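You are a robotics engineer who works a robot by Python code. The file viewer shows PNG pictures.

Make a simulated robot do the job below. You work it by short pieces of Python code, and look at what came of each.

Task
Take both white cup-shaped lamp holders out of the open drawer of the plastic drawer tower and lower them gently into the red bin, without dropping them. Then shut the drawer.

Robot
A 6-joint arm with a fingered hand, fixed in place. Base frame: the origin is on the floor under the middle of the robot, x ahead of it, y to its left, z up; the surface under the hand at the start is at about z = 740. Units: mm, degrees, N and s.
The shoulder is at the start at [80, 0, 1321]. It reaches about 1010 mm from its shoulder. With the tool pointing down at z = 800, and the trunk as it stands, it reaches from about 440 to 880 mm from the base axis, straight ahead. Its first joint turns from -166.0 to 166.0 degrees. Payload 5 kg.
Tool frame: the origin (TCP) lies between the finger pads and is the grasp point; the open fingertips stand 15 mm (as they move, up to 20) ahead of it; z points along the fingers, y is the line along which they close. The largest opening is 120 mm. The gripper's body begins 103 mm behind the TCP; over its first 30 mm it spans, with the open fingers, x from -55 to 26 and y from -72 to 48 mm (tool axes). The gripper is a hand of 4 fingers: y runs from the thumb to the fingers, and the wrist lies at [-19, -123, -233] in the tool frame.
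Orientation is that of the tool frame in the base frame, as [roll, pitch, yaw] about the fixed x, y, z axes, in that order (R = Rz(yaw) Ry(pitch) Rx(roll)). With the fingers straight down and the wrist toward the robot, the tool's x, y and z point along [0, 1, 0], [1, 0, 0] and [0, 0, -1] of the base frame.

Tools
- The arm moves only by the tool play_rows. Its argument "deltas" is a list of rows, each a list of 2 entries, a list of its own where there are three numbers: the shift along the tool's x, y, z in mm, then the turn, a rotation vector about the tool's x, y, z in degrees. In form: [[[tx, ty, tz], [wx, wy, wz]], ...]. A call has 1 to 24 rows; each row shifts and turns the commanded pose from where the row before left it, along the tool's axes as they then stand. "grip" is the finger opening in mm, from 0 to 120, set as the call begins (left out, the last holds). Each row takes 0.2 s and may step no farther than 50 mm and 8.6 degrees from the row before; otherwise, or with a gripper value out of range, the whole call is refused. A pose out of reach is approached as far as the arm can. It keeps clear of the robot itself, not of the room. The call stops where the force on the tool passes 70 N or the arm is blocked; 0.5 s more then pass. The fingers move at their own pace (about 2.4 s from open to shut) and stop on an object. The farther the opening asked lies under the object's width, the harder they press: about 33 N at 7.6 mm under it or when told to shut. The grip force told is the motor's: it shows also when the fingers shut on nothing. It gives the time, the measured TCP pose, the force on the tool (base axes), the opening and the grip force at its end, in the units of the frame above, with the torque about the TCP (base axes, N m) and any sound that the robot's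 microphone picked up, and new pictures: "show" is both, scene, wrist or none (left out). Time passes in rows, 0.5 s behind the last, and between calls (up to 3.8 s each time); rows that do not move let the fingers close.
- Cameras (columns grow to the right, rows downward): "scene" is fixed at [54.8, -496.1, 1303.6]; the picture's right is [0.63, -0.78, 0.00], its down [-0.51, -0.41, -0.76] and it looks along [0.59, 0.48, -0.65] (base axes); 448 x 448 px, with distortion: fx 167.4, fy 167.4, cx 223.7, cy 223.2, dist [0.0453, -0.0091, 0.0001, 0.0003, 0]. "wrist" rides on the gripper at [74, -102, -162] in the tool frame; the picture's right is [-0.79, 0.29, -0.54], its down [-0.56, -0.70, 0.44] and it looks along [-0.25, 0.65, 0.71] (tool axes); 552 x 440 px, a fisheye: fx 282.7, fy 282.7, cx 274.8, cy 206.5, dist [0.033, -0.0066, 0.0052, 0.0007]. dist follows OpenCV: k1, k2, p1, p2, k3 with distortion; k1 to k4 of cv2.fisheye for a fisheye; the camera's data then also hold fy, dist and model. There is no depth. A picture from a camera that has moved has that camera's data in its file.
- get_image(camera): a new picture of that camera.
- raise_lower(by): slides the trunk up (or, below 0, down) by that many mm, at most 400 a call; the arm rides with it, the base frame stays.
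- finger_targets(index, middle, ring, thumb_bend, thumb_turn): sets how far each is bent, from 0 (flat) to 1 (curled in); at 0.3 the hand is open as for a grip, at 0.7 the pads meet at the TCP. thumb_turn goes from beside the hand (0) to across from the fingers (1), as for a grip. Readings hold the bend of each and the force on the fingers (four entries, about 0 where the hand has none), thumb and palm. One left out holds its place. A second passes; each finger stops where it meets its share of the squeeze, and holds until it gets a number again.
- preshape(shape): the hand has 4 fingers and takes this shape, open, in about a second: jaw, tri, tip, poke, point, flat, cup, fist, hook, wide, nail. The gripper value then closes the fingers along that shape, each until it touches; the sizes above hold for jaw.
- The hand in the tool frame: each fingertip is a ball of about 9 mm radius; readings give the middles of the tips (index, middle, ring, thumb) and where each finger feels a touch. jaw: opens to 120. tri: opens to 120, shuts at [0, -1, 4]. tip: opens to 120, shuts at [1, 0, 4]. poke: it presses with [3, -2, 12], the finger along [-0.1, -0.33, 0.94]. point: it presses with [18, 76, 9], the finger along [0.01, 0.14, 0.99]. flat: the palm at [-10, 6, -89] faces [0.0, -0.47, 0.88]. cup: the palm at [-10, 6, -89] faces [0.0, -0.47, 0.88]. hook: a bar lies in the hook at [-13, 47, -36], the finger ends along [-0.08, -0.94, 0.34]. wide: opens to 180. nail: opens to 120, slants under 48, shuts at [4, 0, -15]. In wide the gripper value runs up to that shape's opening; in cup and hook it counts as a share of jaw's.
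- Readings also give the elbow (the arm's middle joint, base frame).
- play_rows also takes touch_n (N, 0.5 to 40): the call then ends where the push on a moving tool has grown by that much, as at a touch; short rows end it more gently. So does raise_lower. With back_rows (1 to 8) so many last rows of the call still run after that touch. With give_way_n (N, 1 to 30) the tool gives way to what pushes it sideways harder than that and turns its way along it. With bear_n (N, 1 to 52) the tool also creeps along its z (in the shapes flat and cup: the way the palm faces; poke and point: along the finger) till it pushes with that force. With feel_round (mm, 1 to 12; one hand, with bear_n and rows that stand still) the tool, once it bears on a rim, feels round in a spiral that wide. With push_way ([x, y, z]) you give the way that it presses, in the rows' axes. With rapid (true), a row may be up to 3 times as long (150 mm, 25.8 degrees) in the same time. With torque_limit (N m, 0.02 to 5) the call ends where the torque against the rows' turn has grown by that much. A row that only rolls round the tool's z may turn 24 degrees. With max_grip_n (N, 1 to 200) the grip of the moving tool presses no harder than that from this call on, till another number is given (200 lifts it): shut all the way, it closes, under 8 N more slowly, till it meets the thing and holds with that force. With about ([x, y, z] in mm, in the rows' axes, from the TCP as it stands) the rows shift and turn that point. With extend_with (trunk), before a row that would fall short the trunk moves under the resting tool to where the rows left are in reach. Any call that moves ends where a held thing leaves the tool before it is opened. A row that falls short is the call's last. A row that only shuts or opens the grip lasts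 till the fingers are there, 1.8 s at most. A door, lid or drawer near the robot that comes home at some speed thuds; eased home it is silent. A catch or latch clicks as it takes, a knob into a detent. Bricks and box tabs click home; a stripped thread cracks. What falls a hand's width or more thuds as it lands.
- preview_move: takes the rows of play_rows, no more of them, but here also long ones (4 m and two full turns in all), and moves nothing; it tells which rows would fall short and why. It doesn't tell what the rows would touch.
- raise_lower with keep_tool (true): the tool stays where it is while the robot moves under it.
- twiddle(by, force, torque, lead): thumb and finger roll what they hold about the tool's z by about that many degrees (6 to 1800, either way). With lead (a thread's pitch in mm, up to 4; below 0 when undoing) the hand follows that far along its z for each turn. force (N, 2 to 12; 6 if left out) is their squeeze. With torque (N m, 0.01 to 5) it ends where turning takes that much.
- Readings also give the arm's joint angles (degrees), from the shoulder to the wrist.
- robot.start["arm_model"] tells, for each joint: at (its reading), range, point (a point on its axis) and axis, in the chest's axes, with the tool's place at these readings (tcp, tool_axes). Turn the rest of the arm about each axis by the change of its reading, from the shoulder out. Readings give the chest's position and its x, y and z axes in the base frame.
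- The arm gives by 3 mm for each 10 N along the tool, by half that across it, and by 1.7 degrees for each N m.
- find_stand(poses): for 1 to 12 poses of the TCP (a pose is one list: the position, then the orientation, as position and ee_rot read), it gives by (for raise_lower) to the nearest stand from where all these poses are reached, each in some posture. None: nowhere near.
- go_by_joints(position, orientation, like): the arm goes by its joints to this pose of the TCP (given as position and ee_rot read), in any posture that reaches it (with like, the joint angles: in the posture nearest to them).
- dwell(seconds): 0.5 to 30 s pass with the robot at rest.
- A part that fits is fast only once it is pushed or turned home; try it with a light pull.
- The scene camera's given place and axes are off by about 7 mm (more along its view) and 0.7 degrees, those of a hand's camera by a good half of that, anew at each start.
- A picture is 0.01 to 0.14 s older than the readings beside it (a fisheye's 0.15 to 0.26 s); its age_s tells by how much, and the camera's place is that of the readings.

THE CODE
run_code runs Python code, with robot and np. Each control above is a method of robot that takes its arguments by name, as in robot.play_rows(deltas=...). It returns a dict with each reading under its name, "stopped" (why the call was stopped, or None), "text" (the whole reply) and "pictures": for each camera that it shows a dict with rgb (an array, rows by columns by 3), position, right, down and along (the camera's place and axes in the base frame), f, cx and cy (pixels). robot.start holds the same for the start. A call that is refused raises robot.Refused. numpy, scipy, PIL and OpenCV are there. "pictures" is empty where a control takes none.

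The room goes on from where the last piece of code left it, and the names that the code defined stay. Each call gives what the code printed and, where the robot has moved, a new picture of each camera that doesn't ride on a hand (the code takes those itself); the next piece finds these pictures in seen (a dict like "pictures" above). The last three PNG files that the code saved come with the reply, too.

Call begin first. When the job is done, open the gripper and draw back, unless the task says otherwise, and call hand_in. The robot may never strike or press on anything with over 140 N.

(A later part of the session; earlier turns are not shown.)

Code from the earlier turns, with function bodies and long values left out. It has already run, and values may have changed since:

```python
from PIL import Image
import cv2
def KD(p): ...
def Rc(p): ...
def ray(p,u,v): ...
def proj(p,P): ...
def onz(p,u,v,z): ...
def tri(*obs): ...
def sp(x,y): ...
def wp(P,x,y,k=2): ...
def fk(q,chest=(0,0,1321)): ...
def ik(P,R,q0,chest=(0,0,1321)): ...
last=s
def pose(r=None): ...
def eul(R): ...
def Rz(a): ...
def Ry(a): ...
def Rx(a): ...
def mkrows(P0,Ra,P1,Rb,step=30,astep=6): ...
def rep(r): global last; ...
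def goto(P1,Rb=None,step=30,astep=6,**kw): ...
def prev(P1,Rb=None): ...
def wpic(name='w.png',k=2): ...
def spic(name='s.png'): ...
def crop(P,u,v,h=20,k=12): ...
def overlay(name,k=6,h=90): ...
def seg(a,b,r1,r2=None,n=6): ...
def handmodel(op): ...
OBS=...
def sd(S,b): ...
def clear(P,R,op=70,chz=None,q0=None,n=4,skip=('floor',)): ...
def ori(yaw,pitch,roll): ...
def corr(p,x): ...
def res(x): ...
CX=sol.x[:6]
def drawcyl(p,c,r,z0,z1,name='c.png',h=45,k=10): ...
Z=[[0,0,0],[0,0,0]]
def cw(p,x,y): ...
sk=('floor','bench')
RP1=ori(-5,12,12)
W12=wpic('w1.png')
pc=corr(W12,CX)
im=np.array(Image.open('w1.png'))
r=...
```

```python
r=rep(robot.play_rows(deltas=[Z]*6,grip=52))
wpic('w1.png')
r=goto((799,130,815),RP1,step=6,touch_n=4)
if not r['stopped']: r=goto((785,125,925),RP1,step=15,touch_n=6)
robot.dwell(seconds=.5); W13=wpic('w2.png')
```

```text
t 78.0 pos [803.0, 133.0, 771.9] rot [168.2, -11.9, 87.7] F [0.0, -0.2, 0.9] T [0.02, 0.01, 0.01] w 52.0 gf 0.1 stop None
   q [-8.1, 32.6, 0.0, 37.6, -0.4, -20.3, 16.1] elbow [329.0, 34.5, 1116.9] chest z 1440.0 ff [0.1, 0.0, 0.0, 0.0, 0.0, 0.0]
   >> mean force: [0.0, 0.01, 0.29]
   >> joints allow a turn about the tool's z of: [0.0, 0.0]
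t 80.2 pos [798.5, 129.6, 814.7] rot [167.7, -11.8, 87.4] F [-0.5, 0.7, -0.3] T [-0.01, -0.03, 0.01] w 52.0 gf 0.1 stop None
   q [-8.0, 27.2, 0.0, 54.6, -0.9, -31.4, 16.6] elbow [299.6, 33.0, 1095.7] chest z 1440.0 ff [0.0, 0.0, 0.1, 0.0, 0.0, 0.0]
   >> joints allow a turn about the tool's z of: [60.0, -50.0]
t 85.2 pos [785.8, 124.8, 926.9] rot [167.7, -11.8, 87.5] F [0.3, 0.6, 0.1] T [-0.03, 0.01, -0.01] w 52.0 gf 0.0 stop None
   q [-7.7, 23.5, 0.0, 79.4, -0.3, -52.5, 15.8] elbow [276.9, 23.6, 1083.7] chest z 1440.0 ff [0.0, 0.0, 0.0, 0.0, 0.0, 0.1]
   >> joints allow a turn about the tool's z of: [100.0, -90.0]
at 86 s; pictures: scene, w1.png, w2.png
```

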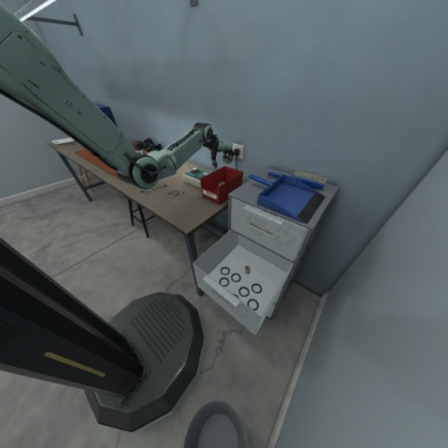

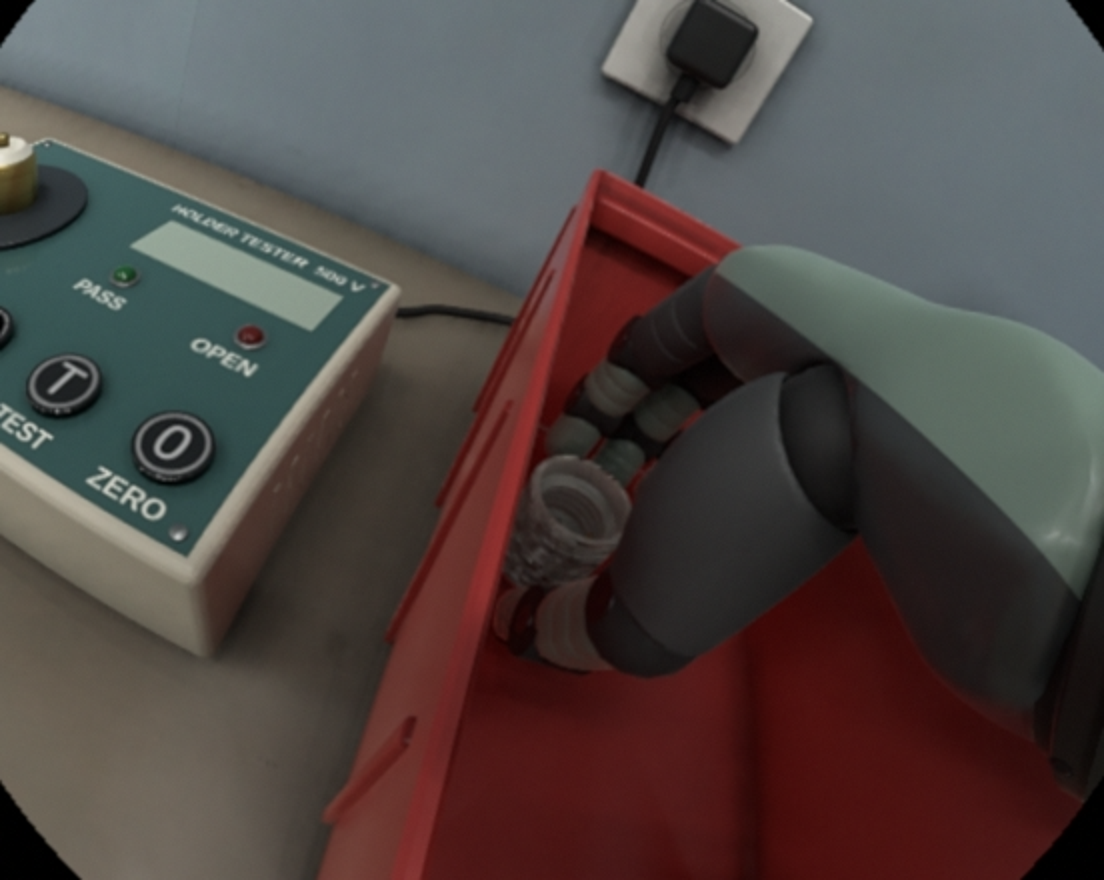

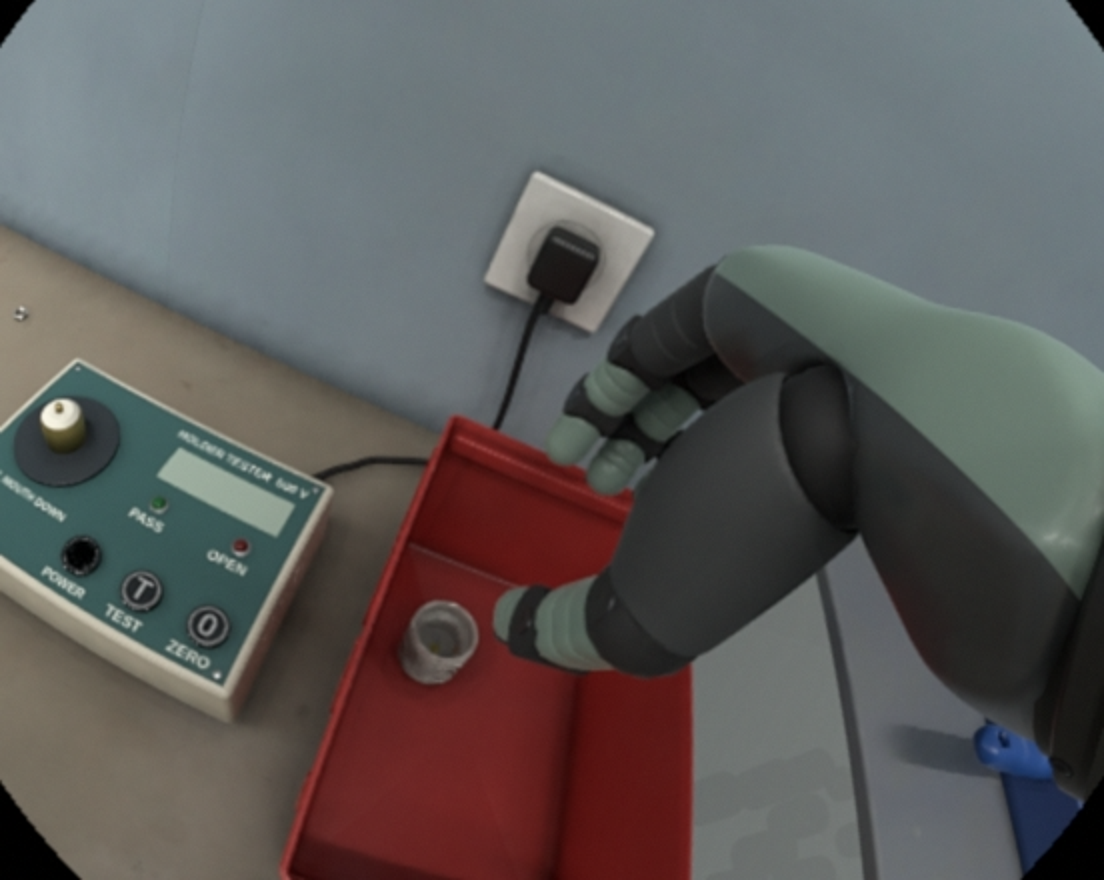

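```python
B1=onz(*cw(W13,444,630),784); print(B1)
OBS['h1']=([B1[0]-17,B1[1]-17,745],[B1[0]+17,B1[1]+17,785])
best=[]
for yaw in (-15,-10,-5,0,5):
  for pit in (0,3):
    for rol in (0,-4,-8):
      for x in (730,735,740,745):
        for y in (90,95,100,105,110,115):
            c=clear(np.array([x,y,771]),ori(yaw,pit,rol),50,None,n=3,skip=sk)[0]
            best.append((c[0][0],yaw,pit,rol,x,y,c))
best.sort(key=lambda a:-a[0])
for b in best[:10]: print(b)
for b in [b for b in best if b[3]==0][:3]: print(b)
```

```text
[807.5 132.2 784. ]
(8, 0, 0, 0, 730, 105, [(8, 'fing', 'h1'), (8, 'thumb', 'binF'), (12, 'fing', 'binR')])
(8, 0, 0, 0, 730, 110, [(8, 'fing', 'h1'), (8, 'thumb', 'binF'), (17, 'fing', 'binR')])
(8, 0, 0, 0, 730, 115, [(8, 'fing', 'h1'), (8, 'thumb', 'binF'), (22, 'fing', 'binR')])
(8, 0, 0, -4, 730, 100, [(8, 'fing', 'h1'), (8, 'thumb', 'binF'), (10, 'fing', 'binR')])
(8, 0, 0, -4, 730, 105, [(8, 'fing', 'h1'), (8, 'thumb', 'binF'), (15, 'fing', 'binR')])
(8, 0, 0, -4, 730, 110, [(8, 'fing', 'h1'), (8, 'thumb', 'binF'), (20, 'fing', 'binR')])
(8, 0, 0, -4, 730, 115, [(8, 'fing', 'h1'), (8, 'thumb', 'binF'), (17, 'fing', 'binL')])
(8, 5, 0, 0, 730, 100, [(8, 'thumb', 'binF'), (9, 'fing', 'h1'), (10, 'fing', 'binR')])
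(8, 5, 0, 0, 730, 105, [(8, 'thumb', 'binF'), (9, 'fing', 'h1'), (15, 'fing', 'binR')])
(8, 5, 0, 0, 730, 110, [(8, 'thumb', 'binF'), (9, 'fing', 'h1'), (20, 'fing', 'binR')])
(8, 0, 0, 0, 730, 105, [(8, 'fing', 'h1'), (8, 'thumb', 'binF'), (12, 'fing', 'binR')])
(8, 0, 0, 0, 730, 110, [(8, 'fing', 'h1'), (8, 'thumb', 'binF'), (17, 'fing', 'binR')])
(8, 0, 0, 0, 730, 115, [(8, 'fing', 'h1'), (8, 'thumb', 'binF'), (22, 'fing', 'binR')])
at 86 s; pictures: none, as the robot has not moved
```

```python
RG2=ori(0,0,0)
goto((600,70,960),ori(0,6,6),step=30)
goto((470,-250,960),RG2,step=30,grip=66)
rep(robot.raise_lower(by=-190))
goto((487,-251,620),RG2,step=25)
r=goto((500,-251,545),RG2,step=12,touch_n=6)
if not r['stopped']: r=goto((550,-251,512),RG2,step=10,touch_n=5)
robot.dwell(seconds=.5); W14=wpic('w1.png'); drawcyl(W14,(556,-252),19,450,488,h=60,k=8)
```

```text
t 88.4 pos [600.4, 72.2, 959.9] rot [173.7, -5.9, 90.6] F [0.6, 0.2, 0.6] T [0.03, 0.02, 0.04] w 52.0 gf 0.1 stop None
   q [-4.4, 3.1, 0.0, 117.3, 1.8, -76.8, 6.4] elbow [138.7, 5.1, 1036.1] chest z 1440.0 ff [0.1, 0.1, 0.1, 0.0, 0.0, 0.1]
   >> joints allow a turn about the tool's z of: [80.0, -100.0]
t 91.2 pos [470.7, -251.8, 957.5] rot [179.9, -0.3, 90.2] F [0.3, -0.7, 0.3] T [-0.03, 0.0, -0.01] w 64.4 gf 0.0 stop None
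   q [45.6, 5.1, 0.0, 117.8, 25.9, -94.7, -37.0] elbow [134.0, -51.4, 1037.1] chest z 1440.0 ff [0.1, 0.0, 0.0, 0.0, 0.1, 0.1]
   >> joints allow a turn about the tool's z of: [100.0, -40.0]
t 94.1 pos [470.0, -251.7, 767.3] rot [180.0, -0.1, 90.2] F [-0.3, -0.2, -0.4] T [0.02, 0.01, 0.0] w 64.4 gf 0.0 stop None
   q [45.5, 5.1, 0.0, 118.0, 25.7, -94.8, -36.9] elbow [130.9, -52.9, 847.3] chest z 1249.8 ff [0.0, 0.0, 0.1, 0.0, 0.0, 0.1]
t 96.2 pos [484.5, -248.7, 620.4] rot [180.0, -0.1, 90.2] F [-1.4, -0.2, -0.1] T [-0.01, 0.01, -0.02] w 64.4 gf 0.2 stop None
   q [43.8, 1.4, 0.0, 96.6, 26.2, -71.5, -46.4] elbow [116.1, -35.7, 841.7] chest z 1249.8 ff [0.0, 0.0, 0.1, 0.0, 0.1, 0.0]
   >> joints allow a turn about the tool's z of: [150.0, -110.0]
t 99.8 pos [501.3, -255.1, 544.5] rot [179.9, 0.2, 89.7] F [0.1, -0.4, 1.0] T [0.01, 0.0, -0.02] w 64.4 gf 0.0 stop None
   q [42.6, 4.1, 0.0, 80.8, 28.3, -58.8, -51.5] elbow [128.9, -44.1, 845.1] chest z 1249.8 ff [0.1, 0.0, 0.0, 0.1, 0.1, 0.0]
   >> joints allow a turn about the tool's z of: [170.0, -90.0]
t 102.5 pos [550.3, -249.0, 512.5] rot [-179.8, -0.1, 90.1] F [0.2, 0.2, 0.3] T [0.0, 0.02, -0.01] w 64.4 gf 0.1 stop None
   q [37.7, 11.1, 0.0, 66.2, 28.5, -50.4, -50.9] elbow [169.9, -67.3, 858.9] chest z 1249.8 ff [0.1, 0.0, 0.0, 0.1, 0.0, 0.1]
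   >> joints allow a turn about the tool's z of: [130.0, -50.0]
at 103 s; pictures: scene, w1.png, c.png
```

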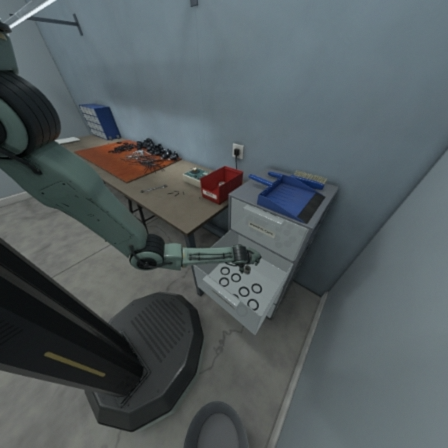

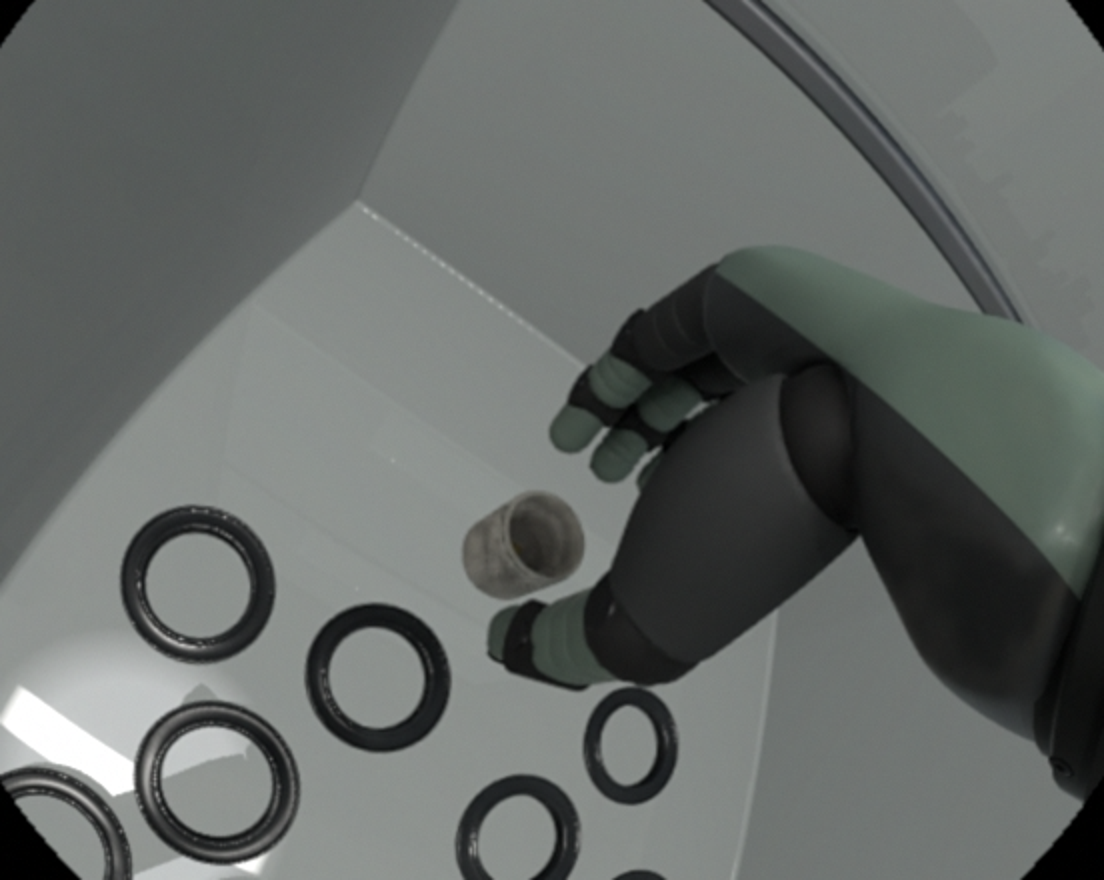

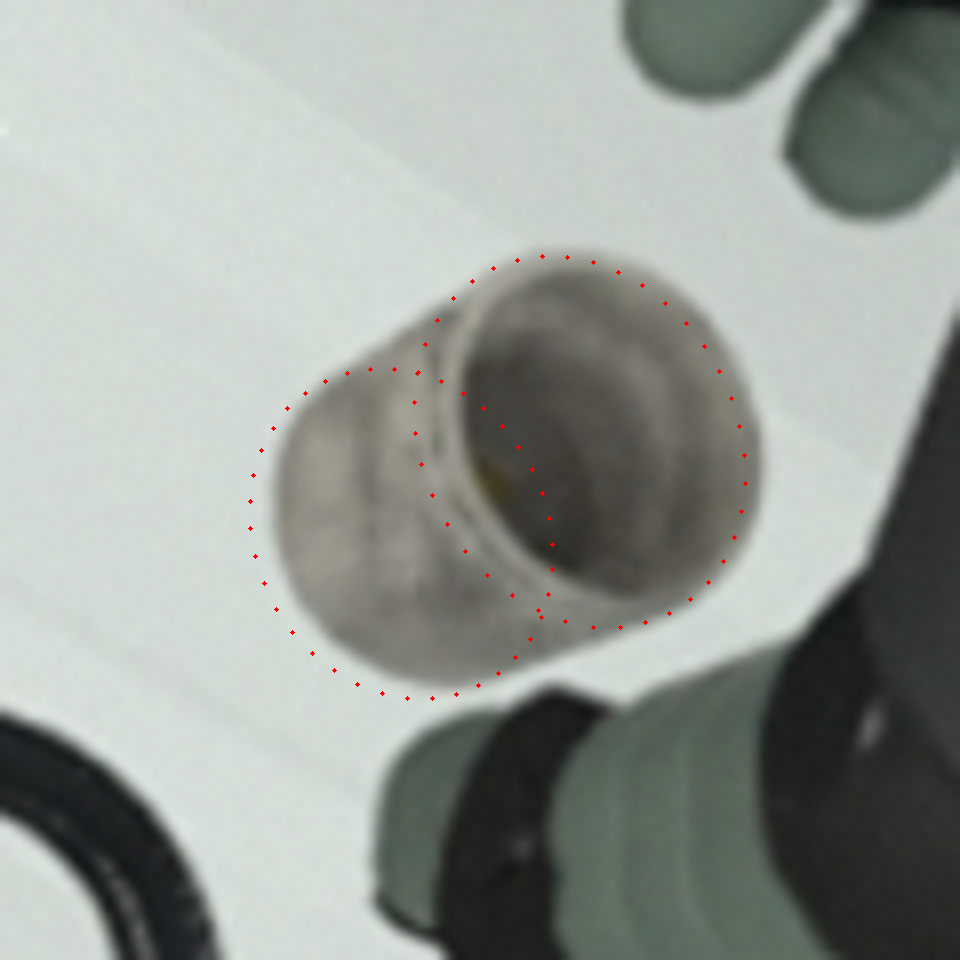

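```python
r=goto((556.5,-251.5,476),RG2,step=5,touch_n=4)
r=rep(robot.play_rows(deltas=[Z]*5,grip=48))
W15=wpic('w1.png'); drawcyl(W15,(556,-252.5),19,452,490,h=60,k=8)
P,R=pose(); print(R.T@(np.array([556,-252.5,470])-P))
```

```text
t 105.1 pos [556.8, -252.3, 475.0] rot [-179.9, -0.1, 90.1] F [0.0, 0.2, -0.4] T [0.01, 0.02, 0.01] w 64.4 gf 0.0 stop None
   q [37.6, 15.3, 0.0, 53.5, 32.6, -42.9, -56.7] elbow [194.0, -88.1, 862.9] chest z 1249.8 ff [0.0, 0.1, 0.1, 0.1, 0.1, 0.1]
   >> joints allow a turn about the tool's z of: [110.0, -30.0]
t 106.8 pos [556.6, -252.2, 475.1] rot [-179.9, -0.1, 90.1] F [0.8, 0.3, 0.1] T [-0.03, 0.01, -0.02] w 48.4 gf 0.1 stop None
   q [37.6, 15.2, 0.0, 53.5, 32.6, -42.9, -56.7] elbow [194.0, -88.1, 862.9] chest z 1249.8 ff [0.1, 0.1, 0.1, 0.0, 0.1, 0.0]
   >> mean force: [-0.05, -0.07, 0.08]
   >> joints allow a turn about the tool's z of: [110.0, -30.0]
[-0.3 -0.6  5.1]
at 107 s; pictures: scene, w1.png, c.png
```

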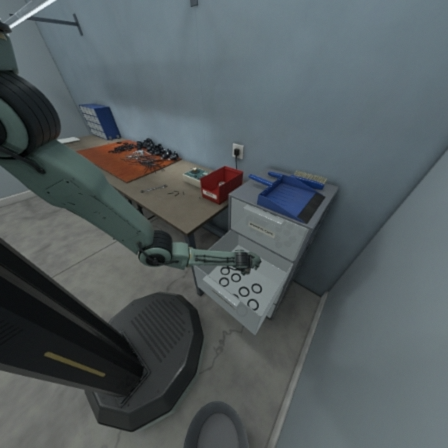

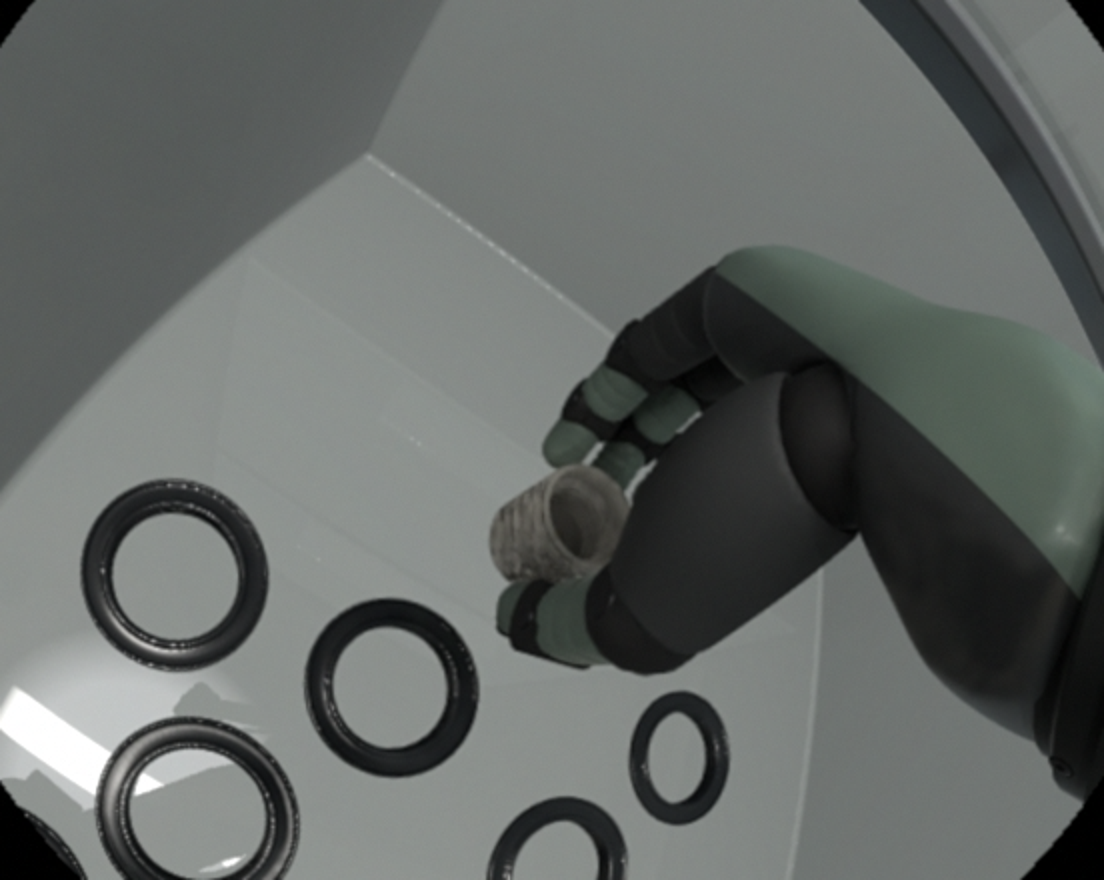

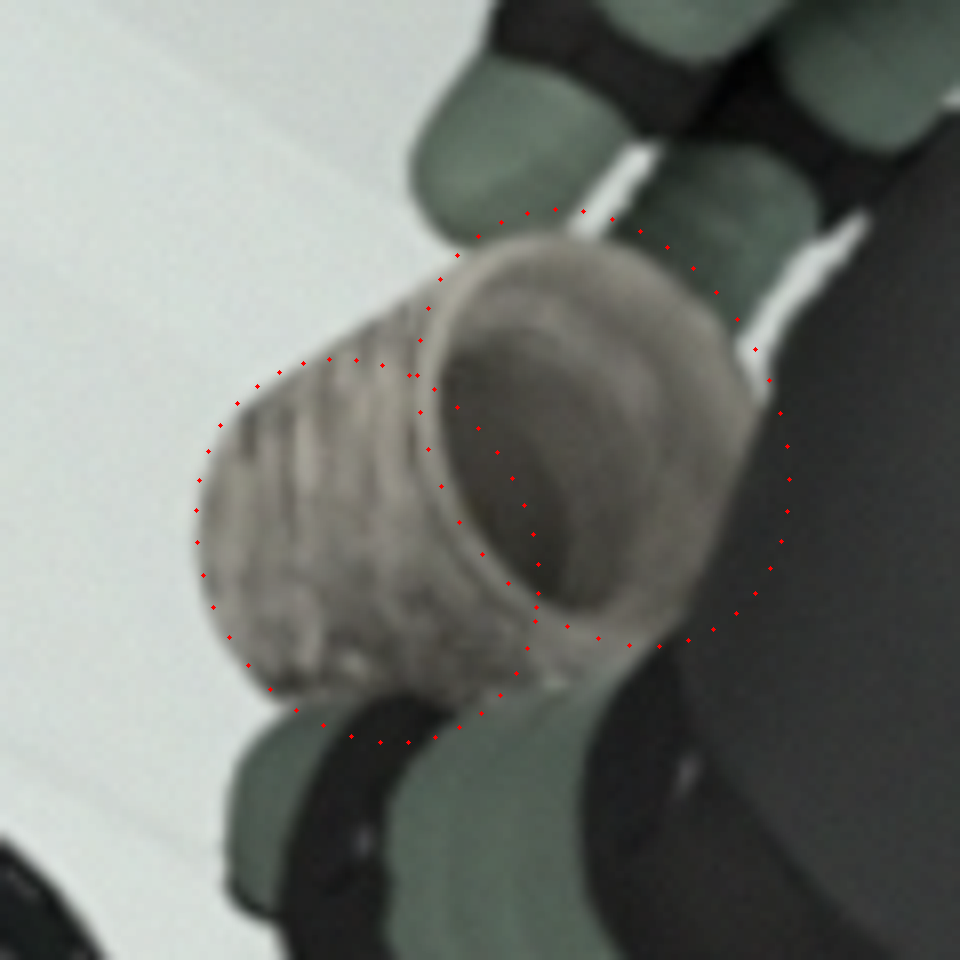

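```python
r=rep(robot.play_rows(deltas=[Z]*8,grip=0,max_grip_n=12))
P,R=pose()
r=goto(P+[-6,0,25],None,step=5,touch_n=6)
rep(robot.dwell(seconds=.7)); W16=wpic('w2.png')
```

```text
t 109.2 pos [556.6, -252.2, 475.1] rot [-179.9, -0.1, 90.1] F [0.9, 0.4, 0.9] T [0.03, 0.0, 0.0] w 29.0 gf 8.0 stop None
   q [37.6, 15.2, 0.0, 53.6, 32.6, -42.9, -56.7] elbow [194.0, -88.1, 862.9] chest z 1249.8 ff [5.3, 2.0, 0.0, 0.1, 8.0, 0.0]
   >> mean force: [0.14, 0.12, 0.2]
   >> touch: [[5.4, 16.4, 4.5], [-11.0, 16.4, 5.4], -, [-2.2, -20.4, 3.3]]
   >> joints allow a turn about the tool's z of: [110.0, -30.0]
t 110.8 pos [548.2, -250.7, 499.1] rot [-179.9, -0.1, 90.1] F [-0.9, -0.3, -1.4] T [-0.02, 0.02, 0.03] w 29.0 gf 8.3 stop None
   q [38.0, 11.8, 0.0, 62.9, 29.8, -48.2, -52.8] elbow [179.2, -75.4, 856.0] chest z 1249.8 ff [5.2, 2.0, 0.1, 0.1, 7.9, 0.0]
   >> touch: [[4.3, 17.4, 5.2], [-11.3, 16.9, 5.0], -, [-2.4, -19.7, 2.9]]
   >> joints allow a turn about the tool's z of: [120.0, -50.0]
t 111.5 pos [549.3, -249.6, 499.7] rot [-179.9, -0.1, 90.1] F [-0.3, 0.0, -0.3] T [-0.01, -0.01, 0.02] w 29.0 gf 8.7 stop None
   q [38.0, 11.9, 0.0, 63.0, 29.7, -48.4, -52.7] elbow [179.2, -75.4, 856.0] chest z 1249.8 ff [5.3, 2.0, 0.1, 0.0, 7.9, 0.1]
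   >> mean force: [-0.27, -0.16, 0.08]
   >> touch: [[5.2, 16.9, 5.4], [-10.2, 16.0, 4.9], -, [-1.9, -19.3, 3.3]]
at 112 s; pictures: scene, w2.png
```

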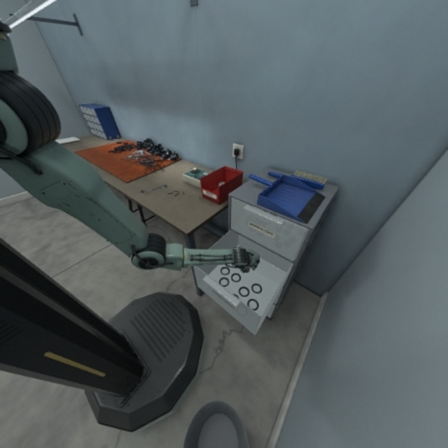

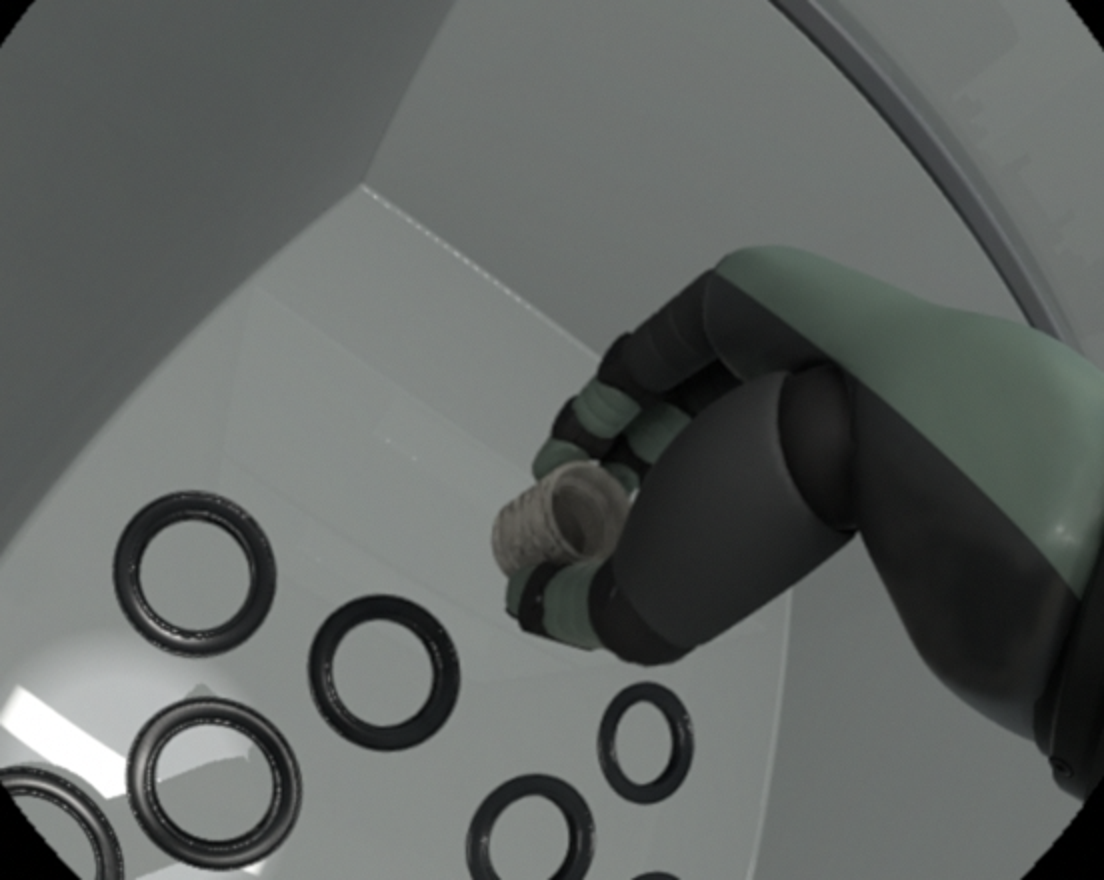

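```python
def held(): return last['gripper_force']>4 and last['gripper_width']>24 and not last['stopped']
goto((505,-251,545),RG2,step=10,touch_n=8)
if held(): goto((487,-251,620),RG2,step=18)
if held(): goto((470,-250,765),RG2,step=20)
if held(): rep(robot.raise_lower(by=190))
RP2=ori(3,0,0)
if held(): goto((570,50,955),RP2,step=22)
if held(): goto((735,108,925),RP2,step=18)
robot.dwell(seconds=.5); W17=wpic('w1.png')
```

```text
t 114.6 pos [505.6, -253.1, 545.6] rot [-179.9, -0.1, 90.1] F [-0.6, -0.6, -1.0] T [0.01, -0.01, -0.03] w 29.2 gf 8.2 stop None
   q [41.9, 4.8, 0.0, 80.0, 28.0, -58.9, -51.0] elbow [136.0, -51.0, 845.6] chest z 1249.8 ff [6.5, 2.1, 0.0, 0.0, 8.5, 0.1]
   >> touch: [[4.6, 16.3, 4.9], [-10.9, 15.0, 5.2], -, [-0.7, -19.2, 2.9]]
   >> joints allow a turn about the tool's z of: [170.0, -90.0]
t 116.1 pos [486.6, -250.2, 620.3] rot [179.7, 0.3, 89.9] F [0.2, 0.8, -0.7] T [0.01, 0.0, -0.01] w 29.5 gf 8.8 stop None
   q [43.6, 1.4, 0.0, 96.7, 26.0, -71.0, -46.3] elbow [113.9, -32.9, 845.3] chest z 1249.8 ff [6.0, 3.8, 0.1, 0.0, 8.2, 0.0]
   >> touch: [[3.6, 15.6, 5.0], [-10.9, 15.7, 5.0], -, [-1.9, -20.2, 3.2]]
   >> joints allow a turn about the tool's z of: [150.0, -110.0]
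t 118.2 pos [471.9, -250.2, 766.0] rot [179.9, 0.1, 89.9] F [0.2, 0.3, -0.5] T [-0.02, 0.03, -0.03] w 29.5 gf 9.5 stop None
   q [45.2, 4.9, 0.0, 117.8, 25.3, -94.2, -36.7] elbow [128.5, -53.3, 849.0] chest z 1249.8 ff [6.4, 3.1, 0.0, 0.0, 8.4, 0.0]
   >> touch: [[4.3, 16.1, 6.1], [-10.3, 15.2, 4.0], -, [-2.7, -20.0, 2.4]]
   >> joints allow a turn about the tool's z of: [110.0, -40.0]
t 121.1 pos [471.8, -250.1, 954.9] rot [-180.0, 0.0, 89.9] F [0.0, 0.6, -0.6] T [0.04, -0.02, 0.01] w 29.5 gf 9.3 stop None
   q [45.2, 4.9, 0.0, 117.7, 25.3, -94.2, -36.8] elbow [130.4, -50.8, 1034.8] chest z 1439.6 ff [6.3, 3.3, 0.1, 0.0, 8.4, 0.1]
   >> touch: [[3.5, 16.1, 4.7], [-11.0, 15.0, 4.2], -, [-1.6, -19.6, 2.8]]
t 124.6 pos [571.7, 50.0, 955.7] rot [-180.0, -0.1, 92.9] F [0.5, -0.6, 0.5] T [0.01, -0.03, -0.02] w 28.5 gf 8.4 stop None
   q [-3.6, 3.7, 0.0, 119.5, -0.3, -86.4, 0.5] elbow [147.0, 4.3, 1036.2] chest z 1439.6 ff [6.4, 2.7, 0.1, 0.1, 8.1, 0.0]
   >> touch: [[4.9, 16.1, 5.1], [-11.1, 15.7, 4.6], -, [-2.2, -20.1, 3.7]]
   >> joints allow a turn about the tool's z of: [70.0, -80.0]
t 127.0 pos [735.1, 108.9, 922.5] rot [-179.8, -0.2, 93.1] F [0.8, 0.9, 0.1] T [0.0, 0.01, 0.03] w 27.8 gf 8.4 stop None
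   q [-8.7, 24.5, 0.0, 84.0, -3.4, -71.9, 5.7] elbow [283.8, 30.0, 1083.9] chest z 1439.6 ff [8.2, 3.4, 0.0, 0.1, 10.2, 0.0]
   >> touch: [[5.1, 17.2, 5.4], [-10.5, 15.6, 5.1], -, [-1.2, -19.5, 4.5]]
   >> joints allow a turn about the tool's z of: [100.0, -90.0]
at 127 s; pictures: scene, w1.png
```

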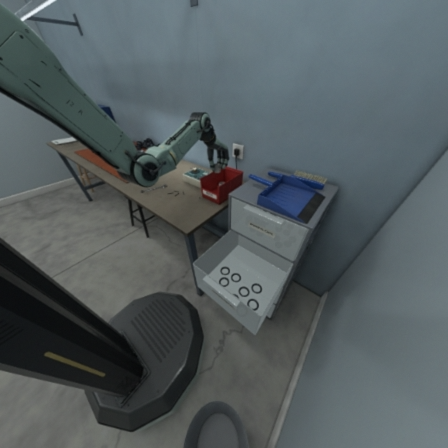

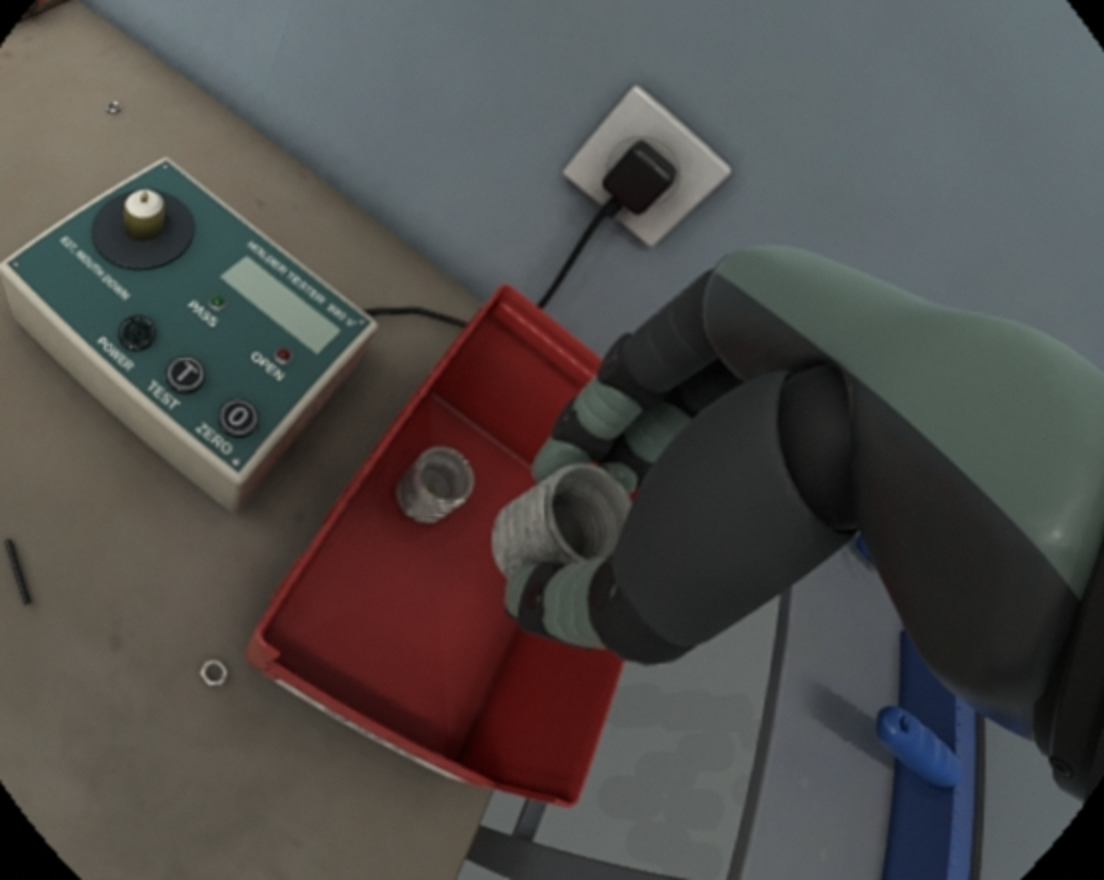

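```python
print(tri(cw(W13,444,630),cw(W17,444,476)), onz(*cw(W17,272,668),802), onz(*cw(W17,520,796),802))
r=goto((733,108,840),RP2,step=10,touch_n=4)
if not r['stopped']: r=goto((732,108,783),RP2,step=8,touch_n=3)
wpic('w1.png')
if not r['stopped']: r=goto((732,108,762),RP2,step=1.2,touch_n=2)
rep(robot.dwell(seconds=.7)); wpic('w2.png')
```

```text
(array([828.2, 126.1, 745.5]), array([0., 0.])) [654.5 157.9 802. ] [656.7  16.7 802. ]
t 131.3 pos [731.8, 106.5, 843.8] rot [179.8, 0.2, 93.1] F [0.6, 0.2, -0.4] T [0.01, 0.02, -0.05] w 27.8 gf 8.6 stop None
   q [-8.8, 22.8, 0.0, 73.2, -4.3, -59.0, 6.7] elbow [268.8, 29.6, 1081.2] chest z 1439.6 ff [6.2, 2.5, 0.0, 0.1, 7.6, 0.0]
   >> touch: [[5.5, 15.5, 5.6], [-10.9, 16.2, 4.9], -, [-1.3, -20.1, 3.5]]
   >> joints allow a turn about the tool's z of: [80.0, -80.0]
t 134.1 pos [732.5, 109.6, 780.6] rot [179.8, 0.2, 93.1] F [-0.1, -0.1, -0.2] T [0.02, 0.03, 0.0] w 27.8 gf 8.3 stop None
   q [-9.0, 24.0, 0.0, 60.7, -5.1, -47.8, 8.0] elbow [279.7, 30.9, 1081.0] chest z 1439.6 ff [6.1, 2.5, 0.0, 0.0, 7.6, 0.1]
   >> touch: [[4.8, 15.7, 5.5], [-10.9, 16.0, 4.5], -, [-1.7, -20.0, 4.1]]
   >> joints allow a turn about the tool's z of: [60.0, -60.0]
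t 136.8 pos [730.9, 107.0, 770.8] rot [-179.9, -0.1, 93.2] F [-0.1, 0.8, 0.5] T [0.02, 0.02, 0.0] w 27.8 gf 8.7 stop stopped in row 11: the force on the tool changed by as much as was asked; the commanded pose now lies on the row's line, as far along as the tool got
   q [-8.7, 24.3, 0.0, 58.6, -4.5, -46.2, 7.7] elbow [282.1, 31.3, 1082.4] chest z 1439.6 ff [6.1, 2.6, 0.0, 0.1, 7.6, 0.1]
   >> touch: [[5.0, 15.5, 4.8], [-10.2, 16.4, 5.3], -, [-1.2, -19.5, 4.3]]
   >> joints allow a turn about the tool's z of: [60.0, -60.0]
   >> stopped in row 11: the force on the tool changed by as much as was asked; the commanded pose now lies on the row's line, as far along as the tool got
t 137.5 pos [731.0, 107.0, 770.8] rot [-179.9, -0.1, 93.2] F [0.1, 0.4, 0.8] T [-0.01, -0.03, -0.01] w 27.8 gf 8.0 stop None
   q [-8.7, 24.3, 0.0, 58.6, -4.5, -46.1, 7.7] elbow [282.1, 31.3, 1082.4] chest z 1439.6 ff [6.2, 2.7, 0.1, 0.0, 7.5, 0.0]
   >> mean force: [-0.25, 0.41, 0.47]
   >> touch: [[3.7, 16.1, 5.5], [-11.2, 15.3, 5.6], -, [-0.7, -19.9, 3.2]]
at 138 s; pictures: scene, w1.png, w2.png
```

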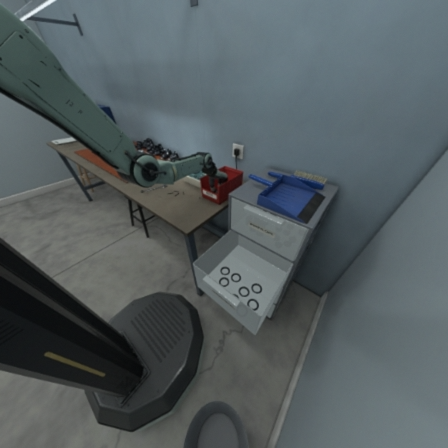

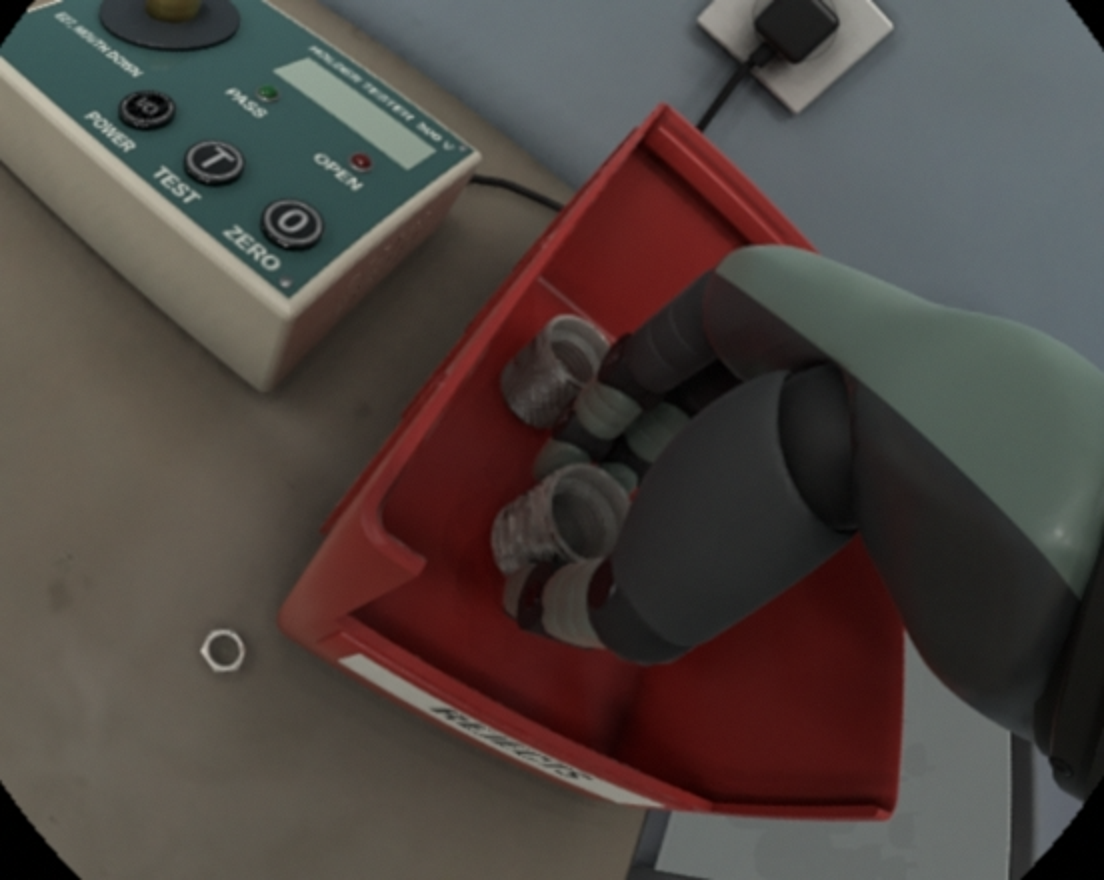

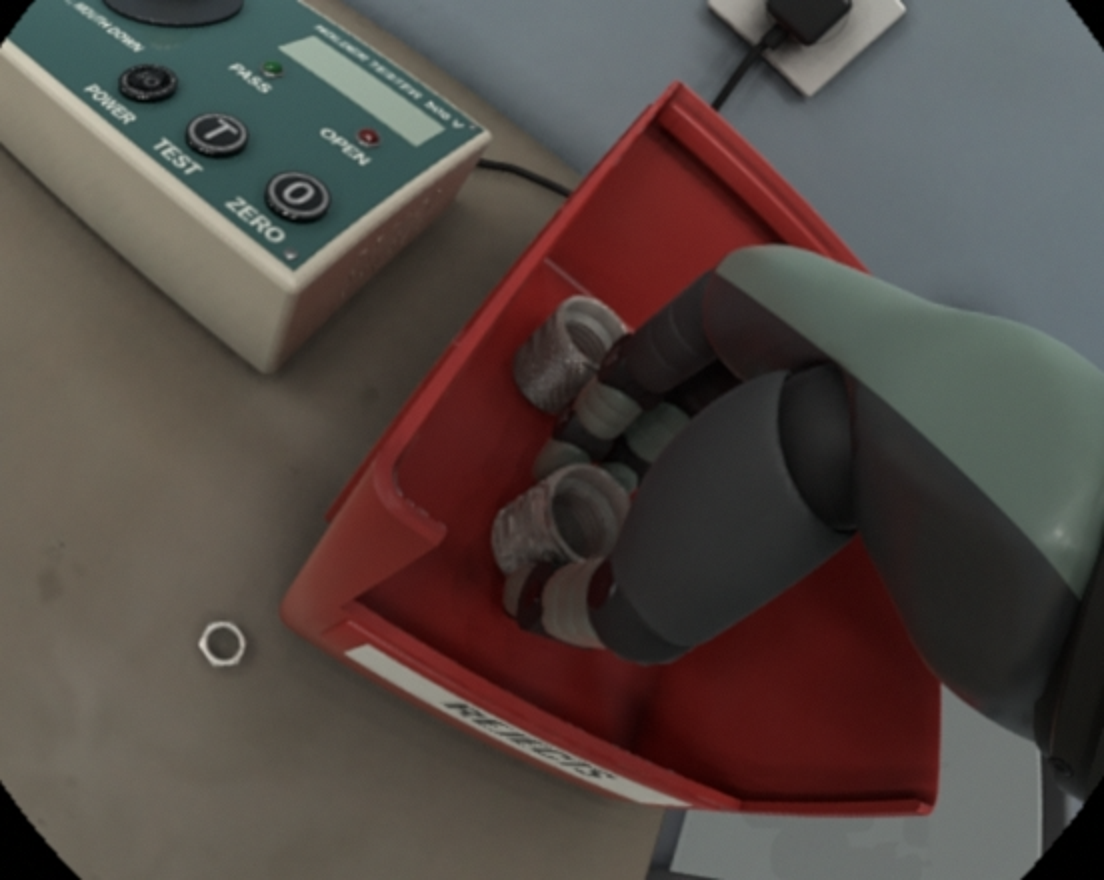

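```python
r=rep(robot.play_rows(deltas=[Z]*6,grip=50))
wpic('w1.png')
r=goto((732,108,815),RP2,step=6,touch_n=4)
if not r['stopped']: r=goto((735,108,930),RP2,step=15,touch_n=6)
robot.dwell(seconds=.5); W18=wpic('w2.png')
```

```text
t 139.9 pos [731.0, 107.0, 770.6] rot [-179.9, -0.1, 93.2] F [0.3, 0.2, 0.6] T [0.01, -0.06, 0.01] w 47.0 gf 0.1 stop None
   q [-8.7, 24.3, 0.0, 58.5, -4.5, -46.1, 7.7] elbow [282.1, 31.3, 1082.4] chest z 1439.6 ff [0.0, 0.0, 0.1, 0.1, 0.0, 0.0]
   >> mean force: [0.21, -0.01, 0.05]
   >> joints allow a turn about the tool's z of: [60.0, -60.0]
t 142.1 pos [732.8, 107.1, 814.0] rot [-179.8, -0.2, 92.6] F [0.2, 0.2, -0.4] T [0.03, 0.01, 0.03] w 47.0 gf 0.1 stop None
   q [-8.8, 23.3, 0.0, 67.6, -4.4, -54.2, 7.6] elbow [272.3, 31.4, 1082.5] chest z 1439.6 ff [0.0, 0.0, 0.1, 0.0, 0.1, 0.1]
   >> joints allow a turn about the tool's z of: [70.0, -70.0]
t 147.1 pos [735.2, 108.7, 930.7] rot [179.8, 0.3, 93.2] F [-0.6, 0.2, -0.8] T [0.01, 0.02, 0.02] w 47.0 gf 0.0 stop None
   q [-8.9, 24.8, 0.0, 84.8, -3.9, -72.6, 5.7] elbow [284.1, 33.4, 1088.2] chest z 1439.6 ff [0.0, 0.1, 0.0, 0.0, 0.0, 0.1]
   >> joints allow a turn about the tool's z of: [100.0, -90.0]
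at 148 s; pictures: scene, w1.png, w2.png
```

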